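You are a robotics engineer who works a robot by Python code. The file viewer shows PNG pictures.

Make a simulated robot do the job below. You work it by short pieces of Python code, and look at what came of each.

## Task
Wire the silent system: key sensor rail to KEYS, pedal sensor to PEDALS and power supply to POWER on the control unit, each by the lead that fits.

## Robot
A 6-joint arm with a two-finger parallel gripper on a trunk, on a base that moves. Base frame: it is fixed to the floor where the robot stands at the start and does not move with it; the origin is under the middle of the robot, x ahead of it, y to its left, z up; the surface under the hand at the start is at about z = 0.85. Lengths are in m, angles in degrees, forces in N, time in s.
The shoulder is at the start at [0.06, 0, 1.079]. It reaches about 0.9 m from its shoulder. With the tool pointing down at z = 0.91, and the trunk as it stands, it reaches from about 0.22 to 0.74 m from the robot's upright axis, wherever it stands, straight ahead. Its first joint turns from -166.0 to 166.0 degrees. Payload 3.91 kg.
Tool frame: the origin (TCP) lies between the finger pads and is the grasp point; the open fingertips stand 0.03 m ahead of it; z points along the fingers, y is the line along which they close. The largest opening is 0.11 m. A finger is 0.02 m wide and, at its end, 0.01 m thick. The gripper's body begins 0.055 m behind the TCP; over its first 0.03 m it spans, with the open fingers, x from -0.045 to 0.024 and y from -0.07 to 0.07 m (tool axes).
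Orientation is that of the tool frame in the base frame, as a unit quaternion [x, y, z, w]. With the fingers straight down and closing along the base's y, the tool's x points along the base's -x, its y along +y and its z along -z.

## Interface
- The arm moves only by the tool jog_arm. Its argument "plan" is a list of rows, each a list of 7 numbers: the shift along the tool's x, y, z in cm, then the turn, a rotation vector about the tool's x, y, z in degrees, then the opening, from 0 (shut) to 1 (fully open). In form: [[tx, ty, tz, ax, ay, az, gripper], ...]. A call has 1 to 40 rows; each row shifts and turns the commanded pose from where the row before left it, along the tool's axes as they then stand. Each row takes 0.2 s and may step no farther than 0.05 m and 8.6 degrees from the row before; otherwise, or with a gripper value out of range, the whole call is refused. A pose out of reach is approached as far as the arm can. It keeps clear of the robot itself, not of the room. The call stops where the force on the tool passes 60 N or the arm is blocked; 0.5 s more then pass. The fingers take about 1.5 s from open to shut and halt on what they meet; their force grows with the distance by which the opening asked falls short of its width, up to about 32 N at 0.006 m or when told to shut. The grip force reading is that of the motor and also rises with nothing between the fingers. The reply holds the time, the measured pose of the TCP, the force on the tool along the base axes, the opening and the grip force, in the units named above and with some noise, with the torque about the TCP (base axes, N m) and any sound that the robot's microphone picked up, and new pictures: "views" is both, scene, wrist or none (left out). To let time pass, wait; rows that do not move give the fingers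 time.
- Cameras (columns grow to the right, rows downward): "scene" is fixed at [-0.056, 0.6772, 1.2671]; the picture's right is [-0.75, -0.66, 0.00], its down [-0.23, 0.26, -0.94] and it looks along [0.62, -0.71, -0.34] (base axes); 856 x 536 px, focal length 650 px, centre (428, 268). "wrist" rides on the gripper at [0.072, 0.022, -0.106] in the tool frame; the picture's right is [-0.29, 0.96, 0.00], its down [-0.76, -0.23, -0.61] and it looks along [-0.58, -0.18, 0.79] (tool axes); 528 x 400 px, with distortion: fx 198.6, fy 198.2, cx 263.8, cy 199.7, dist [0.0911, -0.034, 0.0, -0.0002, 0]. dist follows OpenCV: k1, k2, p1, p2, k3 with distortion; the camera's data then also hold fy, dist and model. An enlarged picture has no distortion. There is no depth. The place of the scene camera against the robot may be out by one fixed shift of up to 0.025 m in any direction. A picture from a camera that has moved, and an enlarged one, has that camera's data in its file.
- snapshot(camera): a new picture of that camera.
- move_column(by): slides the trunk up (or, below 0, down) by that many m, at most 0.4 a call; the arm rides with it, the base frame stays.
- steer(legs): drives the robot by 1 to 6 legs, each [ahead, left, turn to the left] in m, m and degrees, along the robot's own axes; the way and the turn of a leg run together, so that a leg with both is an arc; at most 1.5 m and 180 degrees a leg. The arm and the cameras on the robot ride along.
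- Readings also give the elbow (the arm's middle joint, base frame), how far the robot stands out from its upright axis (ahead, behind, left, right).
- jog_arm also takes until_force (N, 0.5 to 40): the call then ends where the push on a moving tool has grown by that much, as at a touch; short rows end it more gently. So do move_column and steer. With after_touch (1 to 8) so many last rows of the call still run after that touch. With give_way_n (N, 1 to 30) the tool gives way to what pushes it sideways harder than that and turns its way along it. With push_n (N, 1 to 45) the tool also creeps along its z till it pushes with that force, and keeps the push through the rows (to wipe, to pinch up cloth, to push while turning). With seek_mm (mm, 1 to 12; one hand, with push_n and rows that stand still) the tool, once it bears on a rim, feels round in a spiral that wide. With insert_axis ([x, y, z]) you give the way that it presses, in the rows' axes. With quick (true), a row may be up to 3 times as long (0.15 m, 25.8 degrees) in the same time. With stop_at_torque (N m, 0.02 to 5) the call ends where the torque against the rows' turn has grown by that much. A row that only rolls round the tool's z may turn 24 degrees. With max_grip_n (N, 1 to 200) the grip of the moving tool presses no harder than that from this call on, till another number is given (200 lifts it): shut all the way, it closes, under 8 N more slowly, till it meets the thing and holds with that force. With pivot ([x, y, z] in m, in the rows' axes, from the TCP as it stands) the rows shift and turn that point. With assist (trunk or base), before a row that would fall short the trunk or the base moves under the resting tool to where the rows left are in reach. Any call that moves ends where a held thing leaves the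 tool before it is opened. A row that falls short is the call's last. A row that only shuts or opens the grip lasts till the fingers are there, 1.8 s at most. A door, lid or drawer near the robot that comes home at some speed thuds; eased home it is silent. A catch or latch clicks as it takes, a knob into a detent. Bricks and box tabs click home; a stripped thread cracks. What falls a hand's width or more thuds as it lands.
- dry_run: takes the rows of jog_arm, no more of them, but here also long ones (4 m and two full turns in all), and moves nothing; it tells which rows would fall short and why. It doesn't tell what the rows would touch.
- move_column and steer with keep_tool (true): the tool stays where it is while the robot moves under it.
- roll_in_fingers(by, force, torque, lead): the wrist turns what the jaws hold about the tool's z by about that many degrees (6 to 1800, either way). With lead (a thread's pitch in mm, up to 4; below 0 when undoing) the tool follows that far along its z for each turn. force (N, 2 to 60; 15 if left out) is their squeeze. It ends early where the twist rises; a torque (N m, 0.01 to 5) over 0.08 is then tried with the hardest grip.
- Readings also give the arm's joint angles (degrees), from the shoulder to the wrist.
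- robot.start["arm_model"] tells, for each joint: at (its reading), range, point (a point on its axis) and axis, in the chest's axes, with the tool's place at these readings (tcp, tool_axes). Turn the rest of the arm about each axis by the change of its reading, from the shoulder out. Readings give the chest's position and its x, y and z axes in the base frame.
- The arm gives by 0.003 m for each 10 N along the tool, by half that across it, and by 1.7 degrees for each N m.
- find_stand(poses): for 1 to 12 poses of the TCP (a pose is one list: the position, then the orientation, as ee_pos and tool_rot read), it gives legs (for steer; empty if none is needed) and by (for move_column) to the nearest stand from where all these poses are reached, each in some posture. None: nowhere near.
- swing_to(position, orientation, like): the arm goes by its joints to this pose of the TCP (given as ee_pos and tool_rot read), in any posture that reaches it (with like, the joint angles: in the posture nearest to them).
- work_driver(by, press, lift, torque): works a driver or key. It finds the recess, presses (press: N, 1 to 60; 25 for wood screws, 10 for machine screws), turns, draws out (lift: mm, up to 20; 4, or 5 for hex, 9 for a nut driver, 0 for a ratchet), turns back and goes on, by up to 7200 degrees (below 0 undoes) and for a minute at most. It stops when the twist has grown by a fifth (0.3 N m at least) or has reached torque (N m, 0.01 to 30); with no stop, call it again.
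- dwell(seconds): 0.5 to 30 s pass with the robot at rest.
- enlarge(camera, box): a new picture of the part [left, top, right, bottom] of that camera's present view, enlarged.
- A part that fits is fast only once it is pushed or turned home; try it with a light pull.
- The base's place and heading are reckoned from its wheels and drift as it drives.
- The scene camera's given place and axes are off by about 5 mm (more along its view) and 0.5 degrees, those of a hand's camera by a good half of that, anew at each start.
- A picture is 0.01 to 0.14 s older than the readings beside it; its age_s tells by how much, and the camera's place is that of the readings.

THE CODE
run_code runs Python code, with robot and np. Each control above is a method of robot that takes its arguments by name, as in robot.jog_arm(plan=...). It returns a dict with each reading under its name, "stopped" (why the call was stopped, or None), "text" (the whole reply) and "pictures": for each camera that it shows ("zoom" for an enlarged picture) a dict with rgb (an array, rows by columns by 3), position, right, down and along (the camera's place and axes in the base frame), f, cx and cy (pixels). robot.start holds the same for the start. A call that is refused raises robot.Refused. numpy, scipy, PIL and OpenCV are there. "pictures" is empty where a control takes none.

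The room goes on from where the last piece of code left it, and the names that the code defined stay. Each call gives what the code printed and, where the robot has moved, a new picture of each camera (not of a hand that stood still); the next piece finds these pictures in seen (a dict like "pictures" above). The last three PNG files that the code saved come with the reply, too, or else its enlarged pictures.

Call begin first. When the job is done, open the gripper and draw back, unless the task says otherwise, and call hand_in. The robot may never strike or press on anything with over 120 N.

Request:
begin()

```text
The code runs in /workdir/runs/start0.
time_s: 0.0
ee_pos: [0.3209, -0.3123, 1.1481]
tool_rot: [0.0, 1.0, 0.0, 0.0]
wrist_force: [0.2, -0.2, 0.0]
wrist_torque: [-0.02, 0.05, 0.0]
grip_width: 0.11
grasp_force: 0.0
joint angles: [50.0, 17.3, 0.0, 81.9, 0.0, 80.8, -50.0]
elbow: [0.1088, -0.0618, 1.4344]
trunk travel left (down, up): [-0.519, 0.071]
robot x, y, heading: [-0.0004, 0.0014, 0.2]
stands out: [0.376, 0.296, 0.296, 0.382]
chest position: [-0.0004, 0.0001, 1.0801]
chest axes: [[1.0, 0.0, -0.0002], [0.0, 1.0, 0.0002], [0.0002, -0.0002, 1.0]]
at 0 s; pictures: scene, wrist
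```

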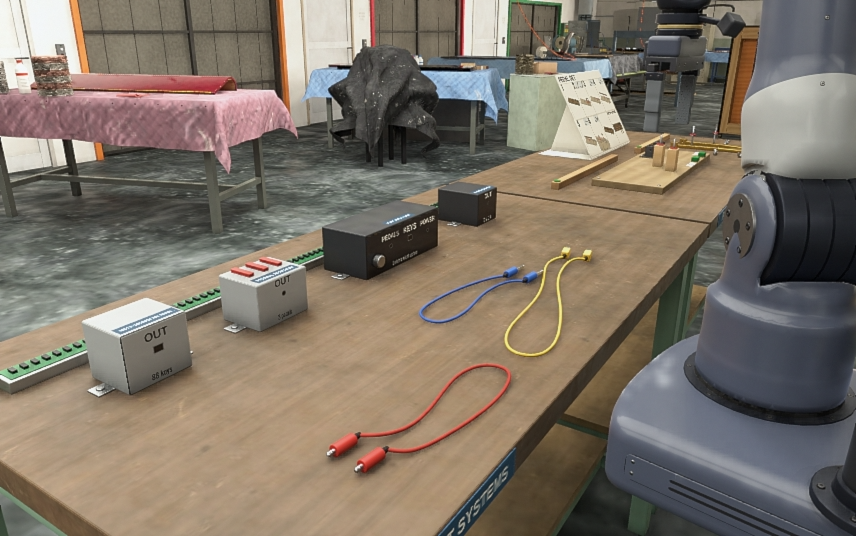

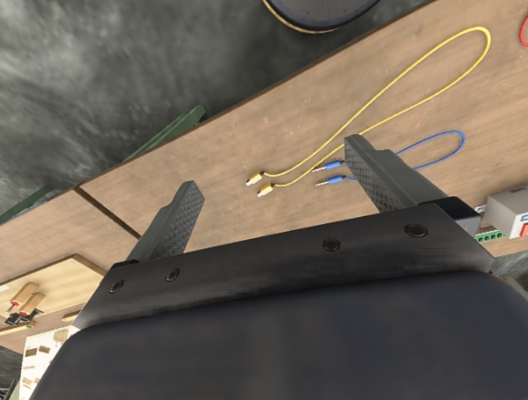

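```python
import numpy as np, cv2
from PIL import Image
print(robot.start.keys())
print(robot.start['arm_model'])
for k,v in robot.start['pictures'].items():
    print(k,{a:b for a,b in v.items() if a!='rgb'})
def zoom(cam,box,name):
    r=robot.enlarge(camera=cam,box=box)
    p=r['pictures']['zoom']
    Image.fromarray(p['rgb']).save(name)
    return p
z1=zoom('scene',[70,240,330,410],'z1.png')
z2=zoom('scene',[310,165,510,290],'z2.png')
z3=zoom('scene',[400,230,610,365],'z3.png')
print({a:b for a,b in z1.items() if a!='rgb'}, z1['rgb'].shape)
```

```text
dict_keys(['stopped', 'text', 'time_s', 'ee_pos', 'tool_rot', 'wrist_force', 'wrist_torque', 'grip_width', 'grasp_force', 'joint angles', 'elbow', 'trunk travel left (down, up)', 'robot x, y, heading', 'stands out', 'chest position', 'chest axes', 'pictures', 'arm_model'])
{'at': [50.02, 17.29, 0.0, 81.87, 0.0, 80.83, -50.02], 'range': [[-164.0, 164.0], [-84.0, 118.0], [0.0, 0.0], [2.0, 152.0], [-164.0, 164.0], [-115.0, 115.0], [-172.0, 172.0]], 'point': [[0.0598, 0.0002, -0.1655], [0.0598, 0.0002, 0.0002], [0.0806, -0.0247, 0.1044], [0.1108, -0.0607, 0.3567], [0.1759, -0.1384, 0.3099], [0.3209, -0.3113, 0.2736], [0.3209, -0.3113, 0.2036]], 'axis': [[0.0002, -0.0002, -1.0], [0.7663, 0.6425, 0.0001], [0.0, 0.0, 0.0], [0.7663, 0.6425, 0.0001], [0.6344, -0.7565, -0.159], [0.7662, 0.6425, 0.0], [0.0002, -0.0003, -1.0]], 'slides': [False, False, False, False, False, False, False], 'tcp': [0.3209, -0.3113, 0.0686], 'tool_axes': [[-1.0, 0.0, -0.0002], [0.0, 1.0, -0.0003], [0.0002, -0.0003, -1.0]]}
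scene {'position': array([-0.056 ,  0.6772,  1.2671]), 'right': array([-0.753 , -0.6581,  0.    ]), 'down': array([-0.2253,  0.2578, -0.9396]), 'along': array([ 0.6183, -0.7075, -0.3423]), 'f': 649.5, 'cx': 428.0, 'cy': 268.0, 'age_s': 0.118}
wrist {'position': array([ 0.2494, -0.2902,  1.2532]), 'right': array([2.902e-01, 9.570e-01, 3.000e-04]), 'down': array([ 0.7598, -0.2307,  0.6079]), 'along': array([ 0.5817, -0.1762, -0.7941]), 'f': 198.6, 'cx': 263.8, 'cy': 199.7, 'fy': 198.2, 'dist': array([ 0.0911, -0.034 ,  0.    , -0.0002,  0.    ]), 'model': 'radial', 'age_s': 0.031}
{'position': array([-0.056 ,  0.6772,  1.2671]), 'right': array([-0.753 , -0.6581,  0.    ]), 'down': array([-0.2253,  0.2578, -0.9396]), 'along': array([ 0.6183, -0.7075, -0.3423]), 'f': 2047.9, 'cx': 1146.9, 'cy': 88.3, 'age_s': 0.118} (536, 856, 3)
at 0 s; pictures: z1.png, z2.png, z3.png
```

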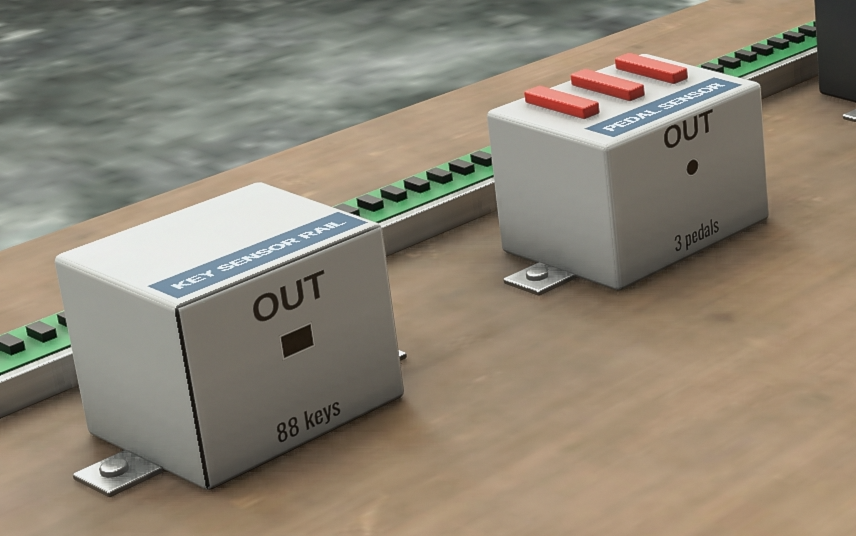

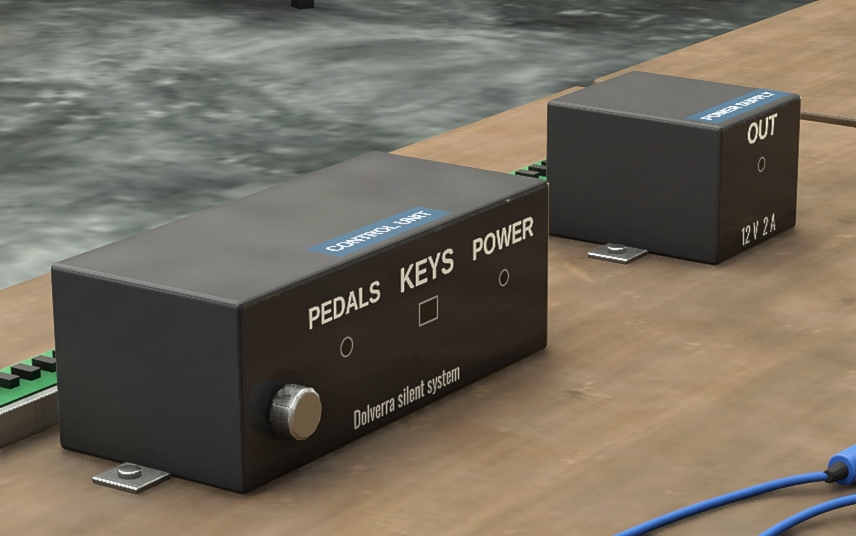

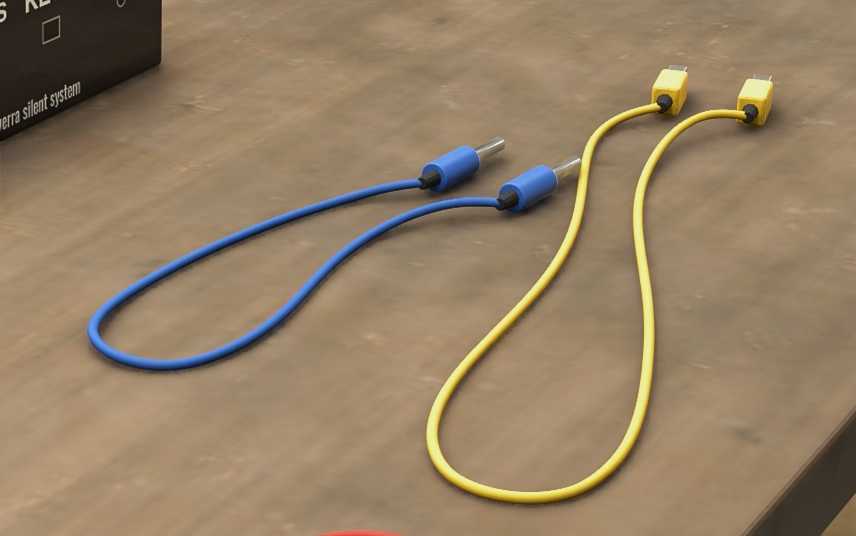

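```python
z1=zoom('scene',[310,410,430,485],'z1.png')
z2=zoom('scene',[490,235,610,295],'z2.png')
z3=zoom('scene',[370,200,500,265],'z3.png')
S=robot.start['pictures']['scene']
def ray(p,u,v):
    if 'dist' in p:
        K=np.array([[p['f'],0,p['cx']],[0,p['fy'],p['cy']],[0,0,1]])
        xy=cv2.undistortPoints(np.array([[[u,v]]],float),K,np.array(p['dist'],float))[0,0]
    else:
        xy=np.array([(u-p['cx'])/p['f'],(v-p['cy'])/p.get('fy',p['f'])])
    d=p['along']+xy[0]*p['right']+xy[1]*p['down']
    return np.array(p['position']),d/np.linalg.norm(d)
def onz(p,u,v,z=0.85):
    o,d=ray(p,u,v); return o+d*(z-o[2])/d[2]
for n,(u,v) in dict(keyL=(131,395),keyR=(191,365),pedL=(261,331),pedR=(308,309),ctlL=(366,280),ctlR=(438,246),powL=(478,226),powR=(496,218),red1=(343,447),red2=(371,462),redloop=(500,368),blue1=(511,273),blue2=(531,278),y1=(566,253),y2=(587,256),yloop=(530,355),bloop=(425,320),edge1=(440,530),edge2=(700,250)).items():
    print(n,onz(S,u,v).round(3))
```

```text
keyL [0.672 0.395 0.85 ]
keyR [0.687 0.307 0.85 ]
pedL [0.704 0.183 0.85 ]
pedR [0.716 0.086 0.85 ]
ctlL [ 0.74  -0.065  0.85 ]
ctlR [ 0.769 -0.299  0.85 ]
powL [ 0.796 -0.471  0.85 ]
powR [ 0.804 -0.553  0.85 ]
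red1 [0.398 0.295 0.85 ]
red2 [0.357 0.294 0.85 ]
redloop [0.372 0.043 0.85 ]
blue1 [ 0.565 -0.265  0.85 ]
blue2 [ 0.523 -0.267  0.85 ]
y1 [ 0.547 -0.433  0.85 ]
y2 [ 0.506 -0.444  0.85 ]
yloop [ 0.363 -0.014  0.85 ]
bloop [ 0.547 -0.006  0.85 ]
edge1 [0.241 0.321 0.85 ]
edge2 [ 0.352 -0.629  0.85 ]
at 0 s; pictures: z1.png, z2.png, z3.png
```

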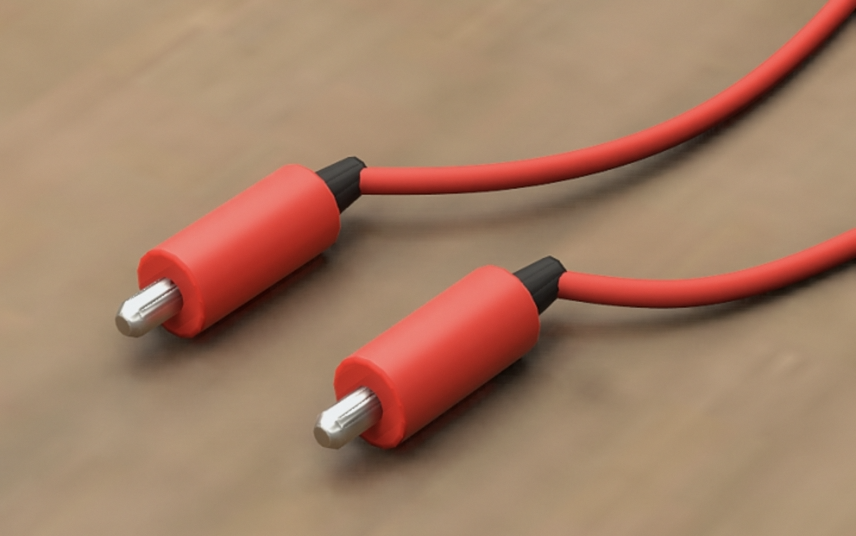

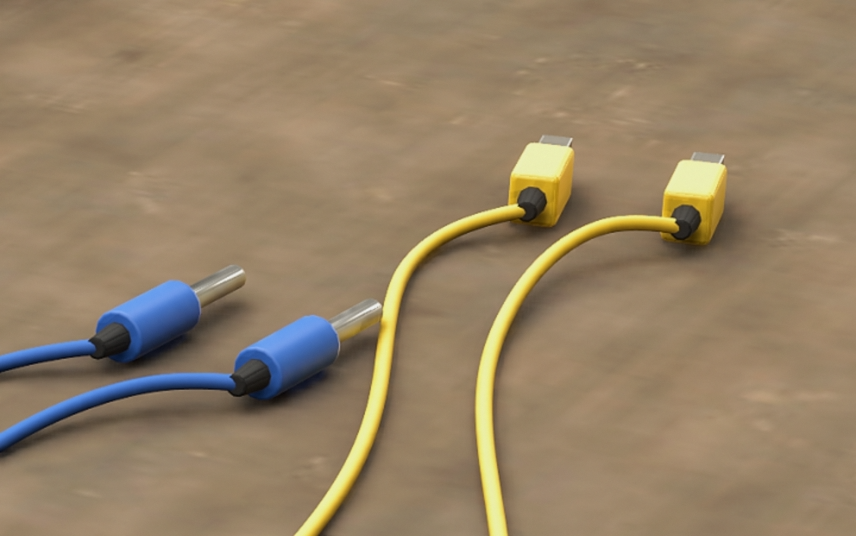

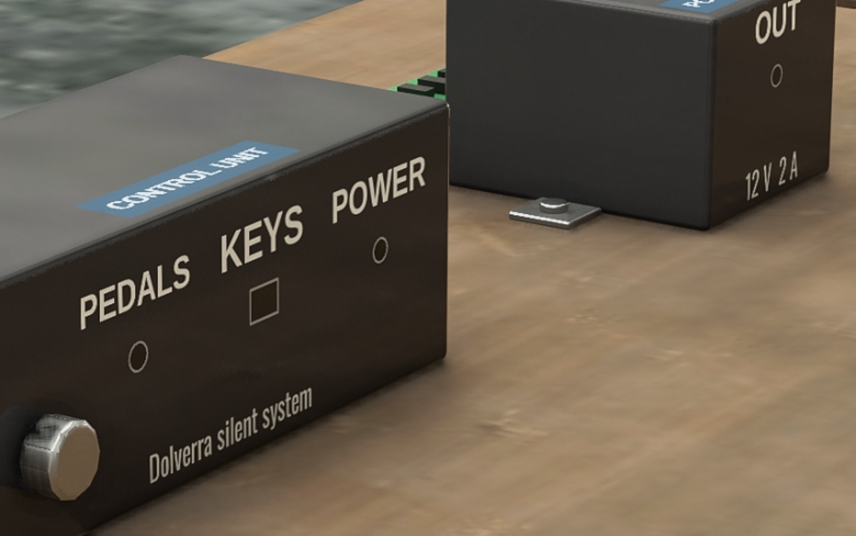

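```python
from scipy.spatial.transform import Rotation as Rot
np.set_printoptions(precision=4,suppress=True)
last=robot.start
grip=1.0
def upd(r):
    global last
    if 'ee_pos' in r: last=r
    return r
def pose():
    return np.array(last['ee_pos']),Rot.from_quat(last['tool_rot'])
R0=Rot.from_quat([0,1,0,0])
def Rd(yaw=0,pitch=0,roll=0):
    # yaw about base z; pitch>0 swings the fingers toward tool -x (forward); 
    return Rot.from_euler('z',yaw,degrees=True)*R0*Rot.from_euler('y',-pitch,degrees=True)*Rot.from_euler('x',roll,degrees=True)
def rows_to(p0,r0,p1,r1,g,step=0.03,astep=6):
    d=p1-p0; rv=(r0.inv()*r1).as_rotvec()
    n=int(max(1,np.ceil(np.linalg.norm(d)/step),np.ceil(np.degrees(np.linalg.norm(rv))/astep)))
    rows=[];r=r0
    for i in range(n):
        t=r.inv().apply(d/n)*100
        rows.append([*map(float,t),*map(float,np.degrees(rv/n)),float(g)])
        r=r*Rot.from_rotvec(rv/n)
    return rows
def show(r):
    print('t',r.get('time_s'),'stop',r.get('stopped'),'p',r.get('ee_pos'),'F',r.get('wrist_force'),'T',r.get('wrist_torque'),'w',r.get('grip_width'),'gf',r.get('grasp_force'))
    q=Rot.from_quat(r['tool_rot']); print('   ypr',(q*R0.inv()).as_euler('ZYX',degrees=True).round(2),'J',r.get('joint angles'))
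    for l in r['text'].split('\n'):
        if any(k in l.lower() for k in ['sound','click','thud','short','heard','seek','felt']): print('   >>',l)
def goto(p,r=None,g=None,step=0.03,astep=6,quiet=False,**kw):
    global grip
    if g is not None: grip=g
    p0,r0=pose()
    if r is None: r=r0
    rows=rows_to(p0,r0,np.array(p,float),r,grip,step,astep)
    for i in range(0,len(rows),40):
        res=upd(robot.jog_arm(plan=rows[i:i+40],**kw))
        if res['stopped']: break
    if not quiet or res['stopped']: show(res)
    return res
def dry(p,r):
    p0,r0=pose()
    print(robot.dry_run(plan=rows_to(p0,r0,np.array(p,float),r,grip,0.05,8))['text'])
print(Rd(0,30).as_matrix())
print(robot.start['text'])
dry([0.5,-0.33,1.02],Rd(8))
dry([0.62,-0.2,0.98],Rd(8,30))
```

```text
[[-0.866  0.     0.5  ]
 [ 0.     1.     0.   ]
 [-0.5    0.    -0.866]]
time_s: 0.0
ee_pos: [0.3209, -0.3123, 1.1481]
tool_rot: [0.0, 1.0, 0.0, 0.0]
wrist_force: [0.2, -0.2, 0.0]
wrist_torque: [-0.02, 0.05, 0.0]
grip_width: 0.11
grasp_force: 0.0
joint angles: [50.0, 17.3, 0.0, 81.9, 0.0, 80.8, -50.0]
elbow: [0.1088, -0.0618, 1.4344]
trunk travel left (down, up): [-0.519, 0.071]
robot x, y, heading: [-0.0004, 0.0014, 0.2]
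stands out: [0.376, 0.296, 0.296, 0.382]
chest position: [-0.0004, 0.0001, 1.0801]
chest axes: [[1.0, 0.0, -0.0002], [0.0, 1.0, 0.0002], [0.0002, -0.0002, 1.0]]
every row is in reach
every row is in reach
at 0 s; pictures: scene, wrist
```

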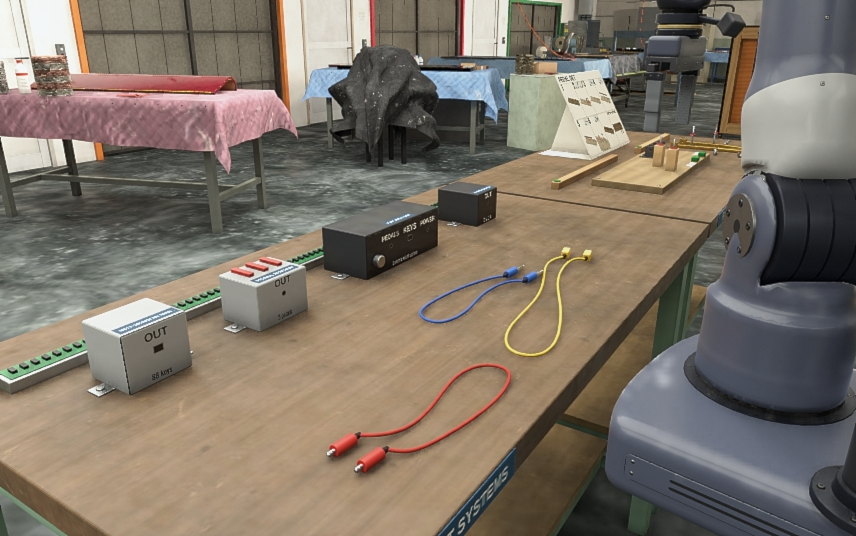

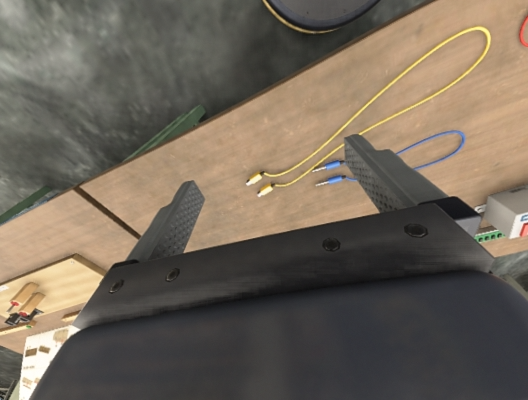

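```python
r=goto([0.50,-0.35,0.99],Rd(8),views='both')
V={}
V['a']=r['pictures']['wrist']
W=V['a']
def up(p,name,s=2):
    Image.fromarray(p['rgb']).resize((p['rgb'].shape[1]*s,p['rgb'].shape[0]*s),Image.LANCZOS).save(name)
z=zoom('wrist',[130,40,400,245],'z1.png'); V['az']=z
print({a:b for a,b in z.items() if a!='rgb'}, z['rgb'].shape)
```

```text
t 2.9 stop None p [0.5012, -0.3476, 0.9897] F [-0.6, 0.7, 0.0] T [0.0, -0.01, 0.04] w 0.11 gf 0.0
   ypr [ 8.02 -0.24  0.21] J [38.4, 49.1, 0.0, 61.2, 0.2, 69.7, -46.5]
{'position': array([ 0.425 , -0.3346,  1.0961]), 'right': array([0.1537, 0.9881, 0.0037]), 'down': array([ 0.7834, -0.1241,  0.609 ]), 'along': array([ 0.6022, -0.0908, -0.7933]), 'f': 399.0, 'cx': 261.6, 'cy': 308.4, 'age_s': 0.041} (399, 528, 3)
at 3 s; pictures: scene, wrist, z1.png
```

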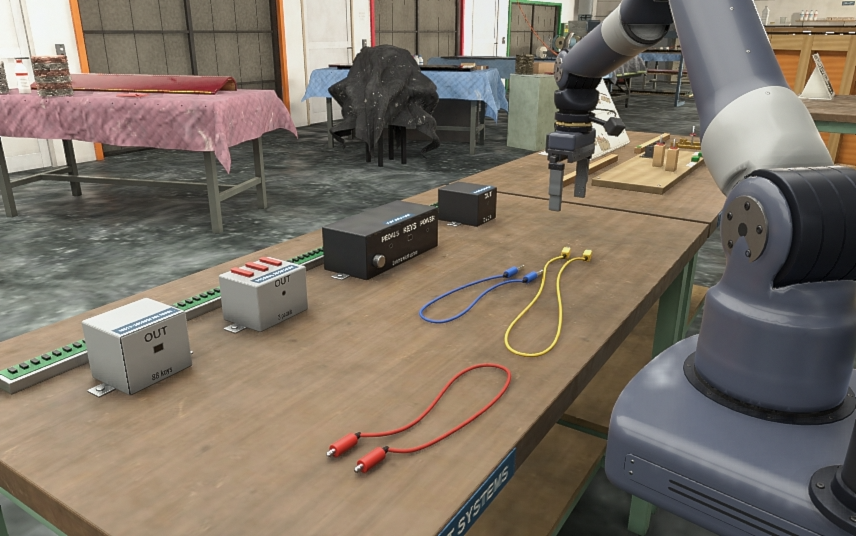

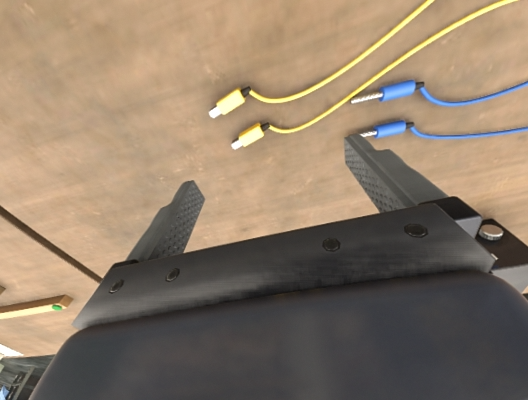

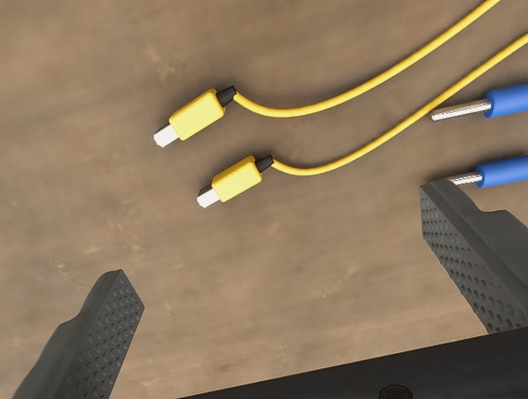

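```python
V['ay']=zoom('wrist',[195,80,285,155],'z1.png')
V['ab']=zoom('wrist',[340,70,430,145],'z2.png')
V['sy']=zoom('scene',[545,238,605,272],'z3.png')
for k in ['ay','ab','sy']: print({a:b for a,b in V[k].items() if a!='rgb'}, V[k]['rgb'].shape)
```

```text
{'position': array([ 0.425 , -0.3346,  1.0961]), 'right': array([0.1537, 0.9881, 0.0037]), 'down': array([ 0.7834, -0.1241,  0.609 ]), 'along': array([ 0.6022, -0.0908, -0.7933]), 'f': 1093.5, 'cx': 392.7, 'cy': 642.4, 'age_s': 0.041} (399, 528, 3)
{'position': array([ 0.425 , -0.3346,  1.0961]), 'right': array([0.1537, 0.9881, 0.0037]), 'down': array([ 0.7834, -0.1241,  0.609 ]), 'along': array([ 0.6022, -0.0908, -0.7933]), 'f': 1089.5, 'cx': -372.8, 'cy': 686.5, 'age_s': 0.041} (399, 528, 3)
{'position': array([-0.056 ,  0.6772,  1.2671]), 'right': array([-0.753 , -0.6581,  0.    ]), 'down': array([-0.2253,  0.2578, -0.9396]), 'along': array([ 0.6183, -0.7075, -0.3423]), 'f': 9266.5, 'cx': -1669.2, 'cy': 453.5, 'age_s': 0.095} (536, 856, 3)
at 3 s; pictures: z1.png, z2.png, z3.png
```

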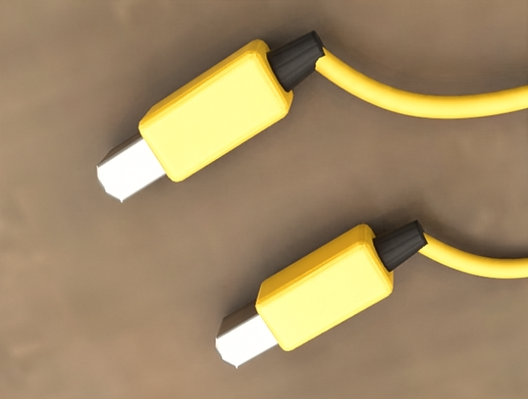

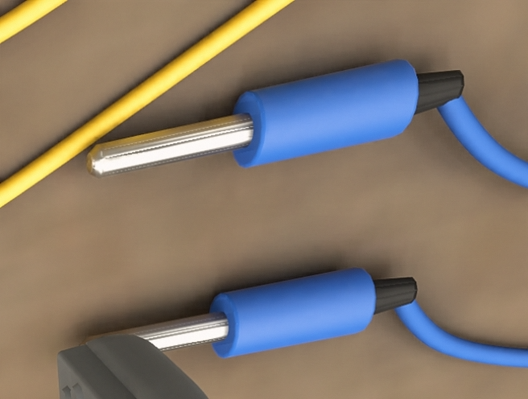

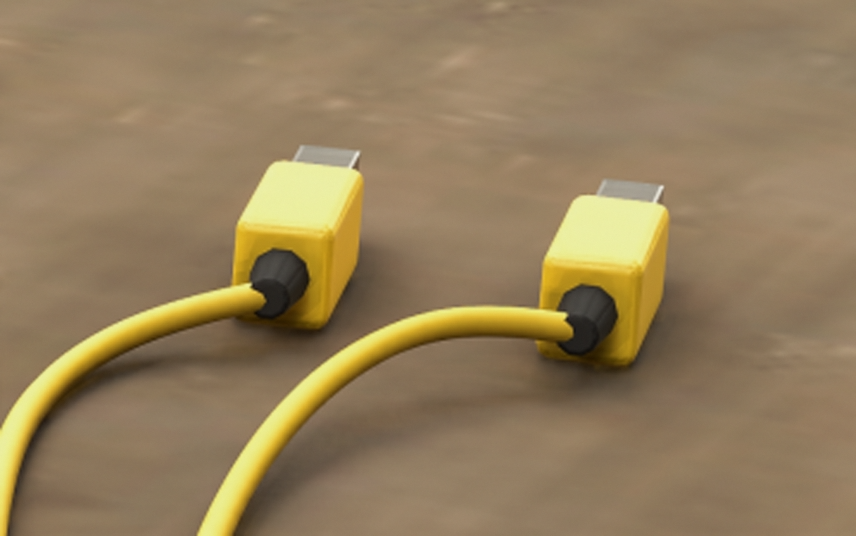

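```python
def tri(obs):
    A=np.zeros((3,3));b=np.zeros(3);rs=[]
    for p,u,v in obs:
        o,d=ray(p,u,v); M=np.eye(3)-np.outer(d,d); A+=M;b+=M@o; rs.append((o,M))
    x=np.linalg.solve(A,b)
    return x,[round(float(np.linalg.norm(M@(x-o)))*1000,2) for o,M in rs]
print(tri([(V['ay'],420,234),(V['sy'],268,298)]))
print(tri([(V['ay'],319,45),(V['sy'],578,334)]))
r=goto([0.60,-0.21,1.0],Rd(8,25),views='both')
V['b']=r['pictures']['wrist']
```

```text
(array([ 0.4956, -0.3376,  0.8766]), [3.27, 3.27])
(array([ 0.4592, -0.351 ,  0.8772]), [2.58, 2.58])
t 4.7 stop None p [0.5987, -0.2124, 0.998] F [-0.6, -0.6, -0.1] T [0.02, -0.03, 0.0] w 0.11 gf 0.1
   ypr [  8.07 -24.76  -0.36] J [26.1, 42.0, 0.0, 75.8, 19.7, 42.8, -46.4]
at 5 s; pictures: scene, wrist
```

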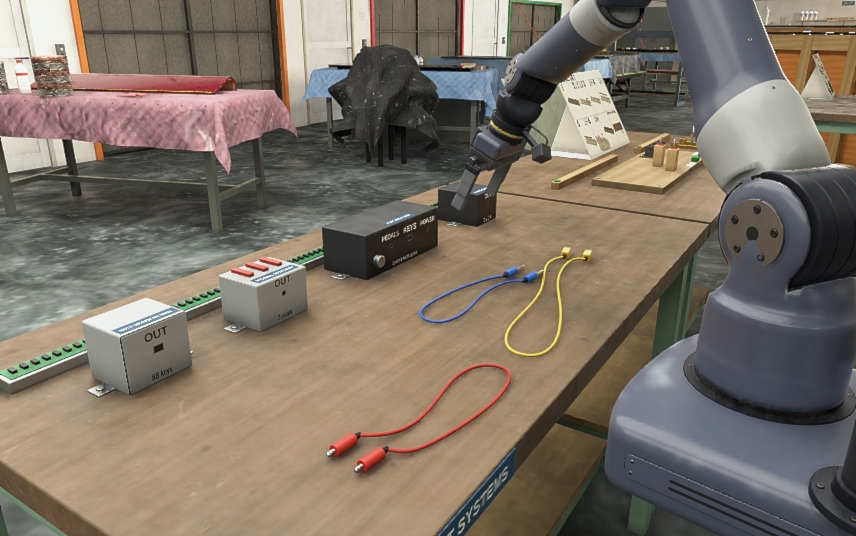

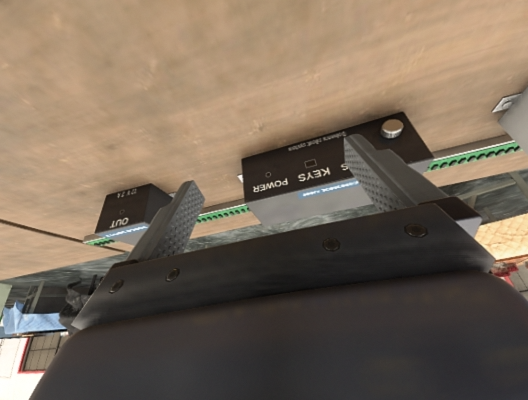

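```python
V['b1']=zoom('wrist',[235,110,365,208],'z1.png')
print(tri([(V['b'],310,164),(S,409.5,238.3)]))
r=goto([0.60,-0.13,0.95],Rd(8,25),views='both')
V['c']=r['pictures']['wrist']
```

```text
(array([ 0.709 , -0.1513,  0.9091]), [5.38, 5.38])
t 5.9 stop None p [0.5994, -0.1296, 0.9508] F [0.2, -0.7, 0.7] T [0.01, -0.03, 0.04] w 0.11 gf 0.0
   ypr [  7.77 -25.11  -0.09] J [17.3, 43.1, 0.0, 84.6, 20.3, 30.9, -40.6]
at 6 s; pictures: scene, wrist, z1.png
```

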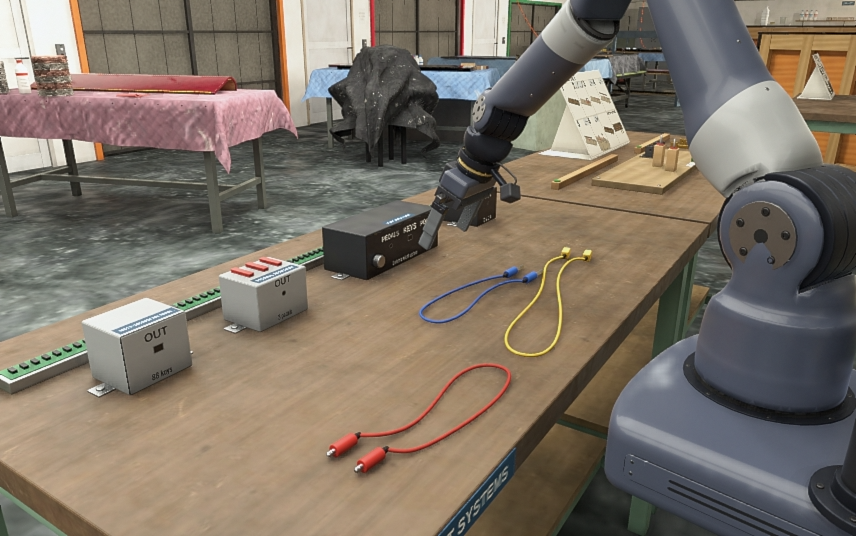

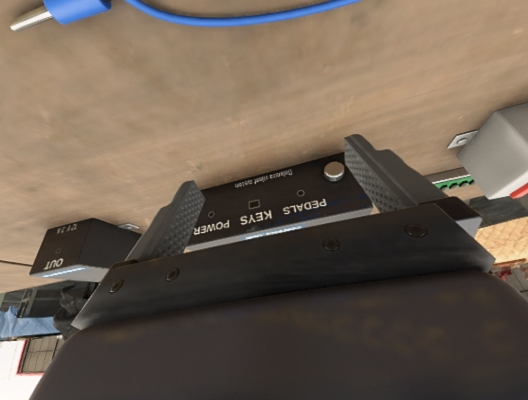

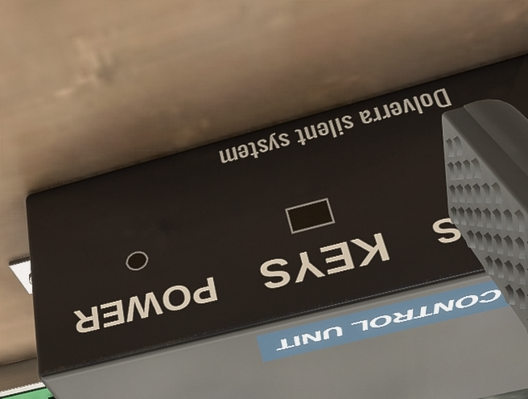

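```python
V['c1']=zoom('wrist',[195,160,325,258],'z1.png')
V['c2']=zoom('wrist',[20,210,110,278],'z2.png')
print(tri([(V['b'],310,164),(V['c'],254,204)]))
```

```text
(array([ 0.7149, -0.1503,  0.8976]), [0.5, 0.5])
at 6 s; pictures: z1.png, z2.png
```

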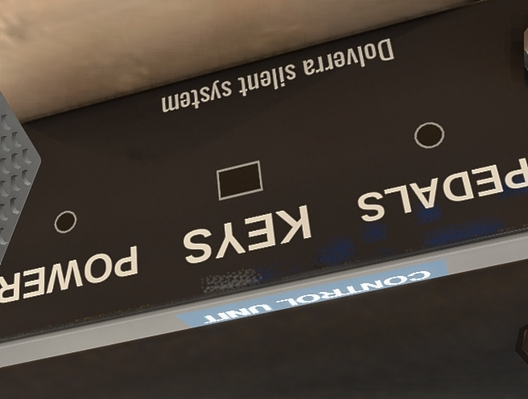

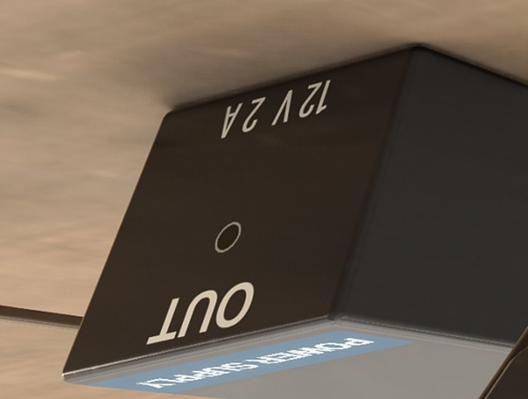

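```python
def proj(p,X):
    X=np.atleast_2d(X)-p['position']
    x=X@p['right'];y=X@p['down'];z=X@p['along']
    x=x/z;y=y/z
    if 'dist' in p:
        k1,k2,p1,p2,k3=p['dist'];r2=x*x+y*y;f=1+k1*r2+k2*r2*r2+k3*r2**3
        x,y=x*f+2*p1*x*y+p2*(r2+2*x*x),y*f+p1*(r2+2*y*y)+2*p2*x*y
    return np.stack([x*p['f']+p['cx'],y*p.get('fy',p['f'])+p['cy']],-1)
def rect(p,c,ax,ay,w,h,res=0.0001,gridmm=5):
    nx,ny=int(w/res),int(h/res)
    I,J=np.meshgrid((np.arange(nx)-nx/2)*res,(np.arange(ny)-ny/2)*res)
    X=np.array(c)+I[...,None]*np.array(ax)+J[...,None]*np.array(ay)
    uv=proj(p,X.reshape(-1,3)).reshape(ny,nx,2).astype(np.float32)
    im=cv2.remap(p['rgb'],uv[...,0],uv[...,1],cv2.INTER_CUBIC)
    if gridmm:
        s=gridmm/1000/res
        for k in range(-60,61):
            x=int(round(nx/2+k*s));y=int(round(ny/2+k*s))
            L=14 if k==0 else 6
            cv2.line(im,(x,0),(x,L),(0,255,0),1);cv2.line(im,(x,ny-1),(x,ny-1-L),(0,255,0),1)
            cv2.line(im,(0,y),(L,y),(0,255,0),1);cv2.line(im,(nx-1,y),(nx-1-L,y),(0,255,0),1)
    return im
def save(im,name): Image.fromarray(im).save(name)
K,e=tri([(V['b1'],309.5,215.5),(V['c1'],239,180)]);print('KEYS',K,e)
PW,e=tri([(V['b1'],136.5,260.5),(V['c1'],65.5,222)]);print('POWER',PW,e)
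print('corner',tri([(V['b1'],27,195),(V['b'],241.5,159.5)]) if False else '')
def onplane(p,u,v,c,n):
    o,d=ray(p,u,v); return o+d*((np.array(c)-o)@n)/(d@n)
th=np.radians(8);nrm=np.array([np.cos(th),np.sin(th),0]);lat=np.array([np.sin(th),-np.cos(th),0]);dn=np.array([0,0,-1.])
print('PED',onplane(V['c1'],429.5,135,K,nrm),'POW',onplane(V['c1'],65.5,222,K,nrm))
print('bottom edge',onplane(V['b1'],27,195,K,nrm),onplane(V['b1'],527,55,K,nrm),onplane(V['c1'],30,121,K,nrm),onplane(V['c1'],500,3,K,nrm))
save(np.vstack([rect(V['c1'],K,lat,dn,0.14,0.03),rect(V['b1'],K,lat,dn,0.14,0.03)]),'z1.png')
r=goto([0.56,0.15,0.97],Rd(8,25),views='both')
V['d']=r['pictures']['wrist']
```

```text
KEYS [ 0.7123 -0.15    0.8989] [0.27, 0.27]
POWER [ 0.7208 -0.2096  0.8989] [0.14, 0.14]
corner 
PED [ 0.7039 -0.0903  0.8987] POW [ 0.7207 -0.2096  0.8989]
bottom edge [ 0.7259 -0.2469  0.8569] [ 0.7006 -0.0672  0.8573] [ 0.7226 -0.2235  0.8559] [ 0.6996 -0.0595  0.8584]
t 9.1 stop None p [0.5614, 0.1494, 0.9686] F [-0.4, -0.2, -0.4] T [0.01, -0.03, -0.03] w 0.11 gf 0.1
   ypr [  8.27 -24.69   0.3 ] J [-18.1, 36.6, 0.0, 92.2, -8.7, 27.0, 16.8]
at 9 s; pictures: scene, wrist, z1.png
```

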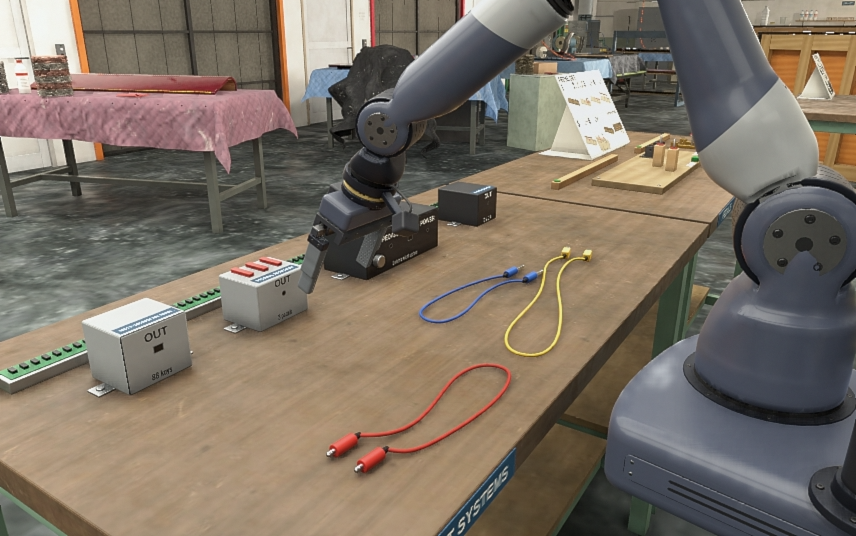

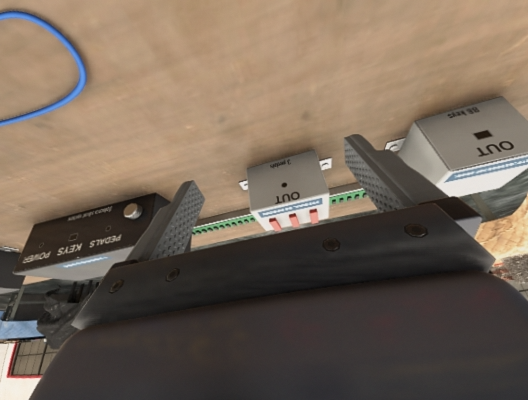

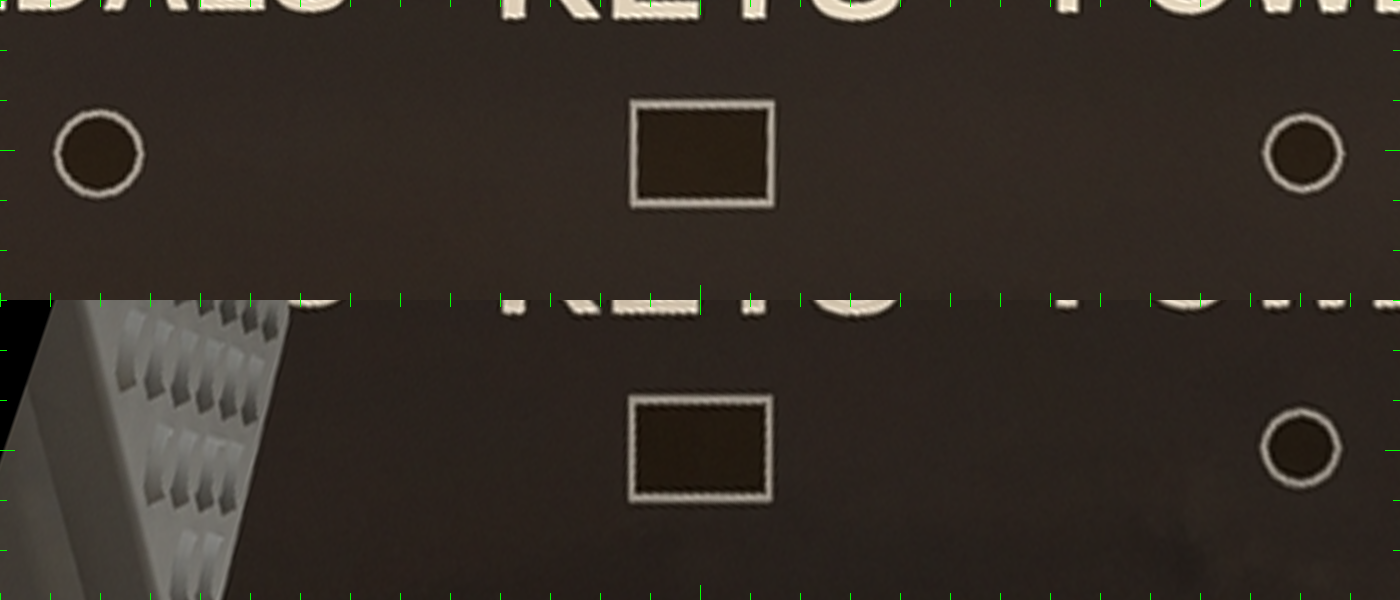

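```python
V['d1']=zoom('wrist',[240,145,335,217],'z1.png')
V['d2']=zoom('wrist',[430,95,525,167],'z2.png')
r=goto([0.54,0.30,0.96],Rd(8,25),views='both')
V['e']=r['pictures']['wrist']
```

```text
t 10.8 stop None p [0.5393, 0.2992, 0.9607] F [-0.5, -0.3, 0.1] T [0.0, 0.02, -0.04] w 0.11 gf 0.1
   ypr [  8.28 -25.36  -0.22] J [-36.2, 43.3, 0.0, 81.8, -21.4, 34.2, 43.6]
at 11 s; pictures: scene, wrist, z1.png, z2.png
```

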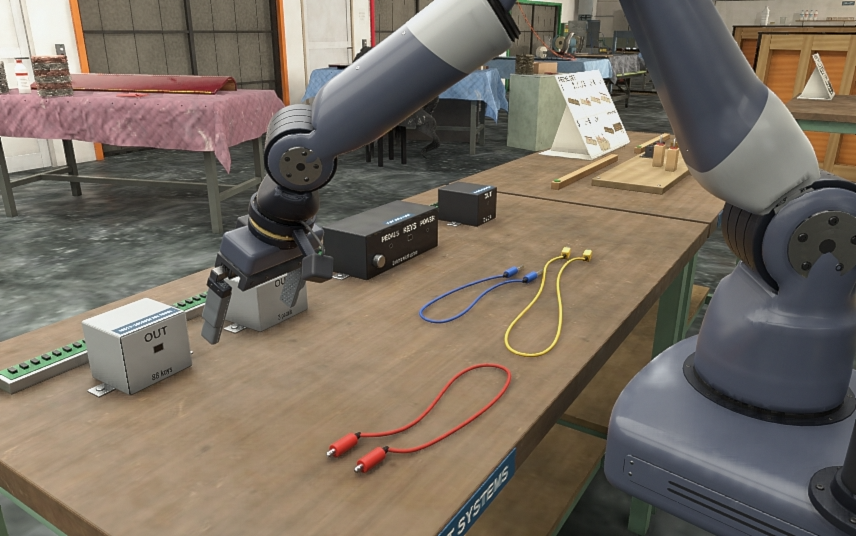

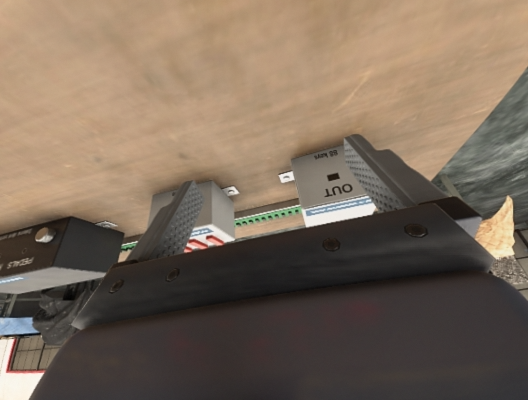

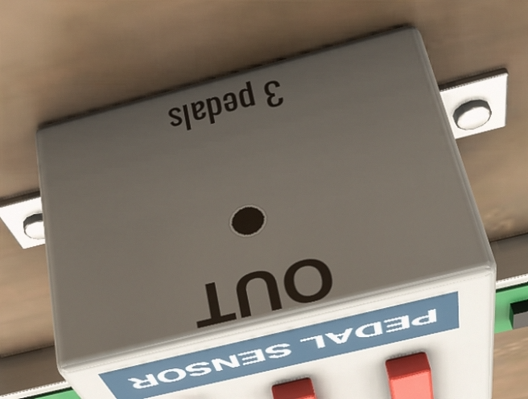

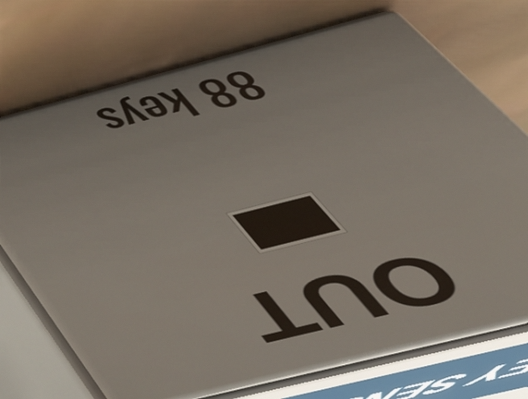

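```python
V['e1']=zoom('wrist',[285,140,380,212],'z1.png')
print('ped face bottom',onz(V['d1'],38,127,0.857),onz(V['d1'],414,26,0.857))
print('ped socket z=.899',onz(V['d1'],248,220.5,0.899))
print('key socket z=.899',onz(V['d2'],287.5,222,0.899))
print('key bottom',onz(V['d2'],0,117,0.857),onz(V['d2'],390,10,0.857))
print('pow socket z=.899',onz(V['c2'],228,237,0.899),onz(V['c2'],166,112,0.857),onz(V['c2'],415,46,0.857))
```

```text
ped face bottom [0.6716 0.125  0.857 ] [0.6589 0.2199 0.857 ]
ped socket z=.899 [0.6656 0.1719 0.899 ]
key socket z=.899 [0.6362 0.3802 0.899 ]
key bottom [0.6397 0.3496 0.857 ] [0.6297 0.4202 0.857 ]
pow socket z=.899 [ 0.7543 -0.4505  0.899 ] [ 0.7587 -0.4892  0.857 ] [ 0.7468 -0.405   0.857 ]
at 11 s; pictures: z1.png
```

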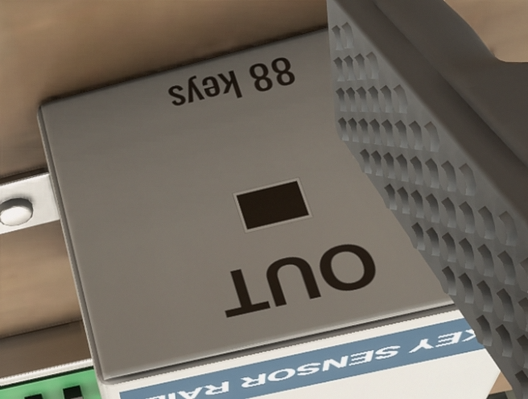

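```python
KR,e=tri([(V['d2'],287.5,222),(V['e1'],273,205)]);print('KR',KR,e)
PS=onplane(V['d1'],248,220.5,K,nrm);print('PS',PS)
print('KR on plane',onplane(V['e1'],273,205,K,nrm),onplane(V['d2'],287.5,222,K,nrm))
PO=onplane(V['c2'],228,237,K,nrm);print('PO',PO)
print([(np.array(x)-K)@nrm for x in [KR,PW]])
save(np.hstack([rect(V['e1'],KR,lat,dn,0.03,0.03),rect(V['d1'],PS,lat,dn,0.03,0.03),rect(V['c2'],PO,lat,dn,0.03,0.03)]),'z1.png')
# plugs
zt=0.857
for n,(u,v) in dict(y2tip=(109,185),y2back=(319,45),y1tip=(226,353),y1back=(420,234)).items(): print(n,onz(V['ay'],u,v,zt+0.008))
for n,(u,v) in dict(b2tip=(88,161),b2back=(462,83),b1front=(220,326),b1back=(415,289)).items(): print(n,onz(V['ab'],u,v,zt+0.008))
c=onz(V['ab'],275,122,zt+0.008); a=onz(V['ab'],88,161,zt+0.008)-onz(V['ab'],462,83,zt+0.008);a/=np.linalg.norm(a)
im1=rect(V['ab'],c,a,np.cross(a,[0,0,1]),0.09,0.03)
c=onz(V['ay'],214,115,zt+0.008); a=onz(V['ay'],109,185,zt+0.008)-onz(V['ay'],319,45,zt+0.008);a/=np.linalg.norm(a)
im2=rect(V['ay'],c,a,np.cross(a,[0,0,1]),0.09,0.03)
save(np.vstack([im1,im2]),'z2.png')
r=goto([0.36,0.30,0.96],Rd(8,0),views='both')
V['f']=r['pictures']['wrist']
```

```text
KR [0.636  0.3798 0.8994] [0.21, 0.21]
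PS [0.667  0.172  0.8981]
KR on plane [0.6377 0.3804 0.8986] [0.6376 0.3818 0.898 ]
PO [ 0.7546 -0.4509  0.8989]
[np.float64(-0.0018378285883155505), np.float64(0.00018609520442120514)]
y2tip [ 0.4767 -0.3996  0.865 ]
y2back [ 0.4586 -0.353   0.865 ]
y1tip [ 0.5149 -0.3851  0.865 ]
y1back [ 0.496  -0.3391  0.865 ]
b2tip [ 0.4866 -0.2522  0.865 ]
b2back [ 0.4836 -0.184   0.865 ]
b1front [ 0.5243 -0.221   0.865 ]
b1back [ 0.5225 -0.182   0.865 ]
t 12.6 stop None p [0.3582, 0.3021, 0.9633] F [-0.9, 0.1, -0.1] T [-0.01, 0.01, -0.01] w 0.11 gf 0.1
   ypr [7.68 0.11 0.12] J [-45.1, 33.7, 0.0, 94.4, 0.2, 51.8, 37.3]
at 13 s; pictures: scene, wrist, z1.png, z2.png
```

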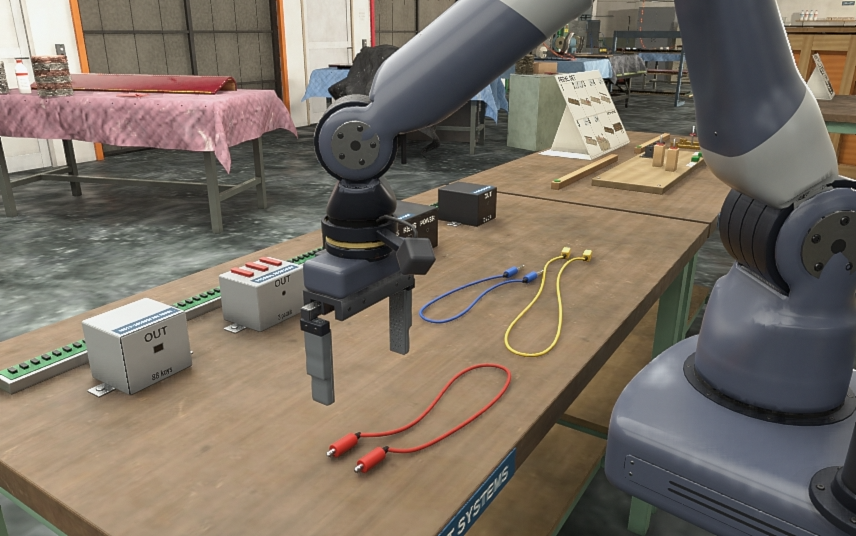

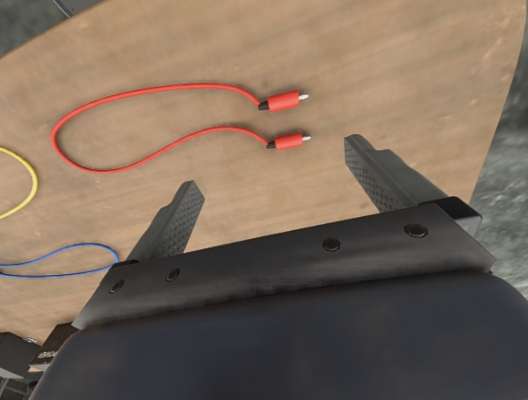

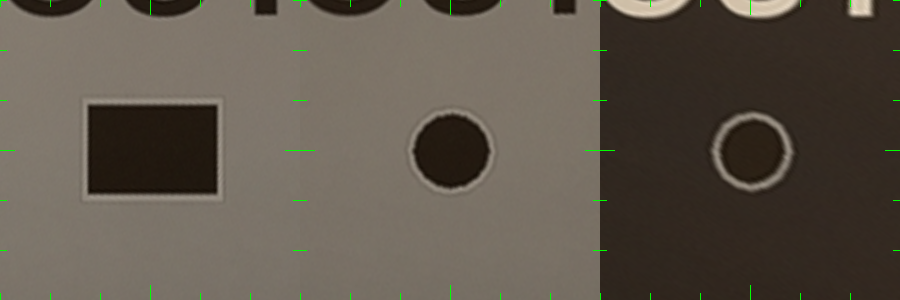

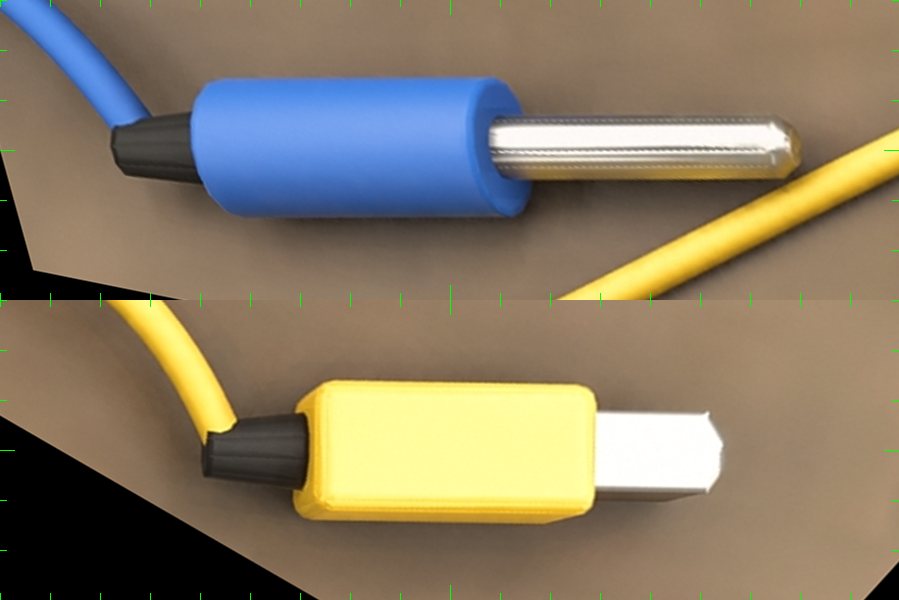

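```python
V['f1']=zoom('wrist',[245,82,335,158],'z1.png')
r=goto([0.45,-0.1,1.02],Rd(8,0),quiet=True)
dry([0.52,-0.45,0.95],Rd(100,0))
dry([0.52,-0.45,0.95],Rd(100,20))
```

```text
every row is in reach
would fall short: row 12 (row 12: joint 3 at its end (1 is at the shoulder); short by 0.005 m and 1.0 degrees; no clear posture reaches the last pose from here; it does with the base 0.1 m ahead and 0.0 to the left; it does with the tool turned by [5.0, -28.0, -10.0] degrees about the base axes; with assist the robot looks for a place from which the rows are in reach)
at 16 s; pictures: scene, wrist, z1.png
```

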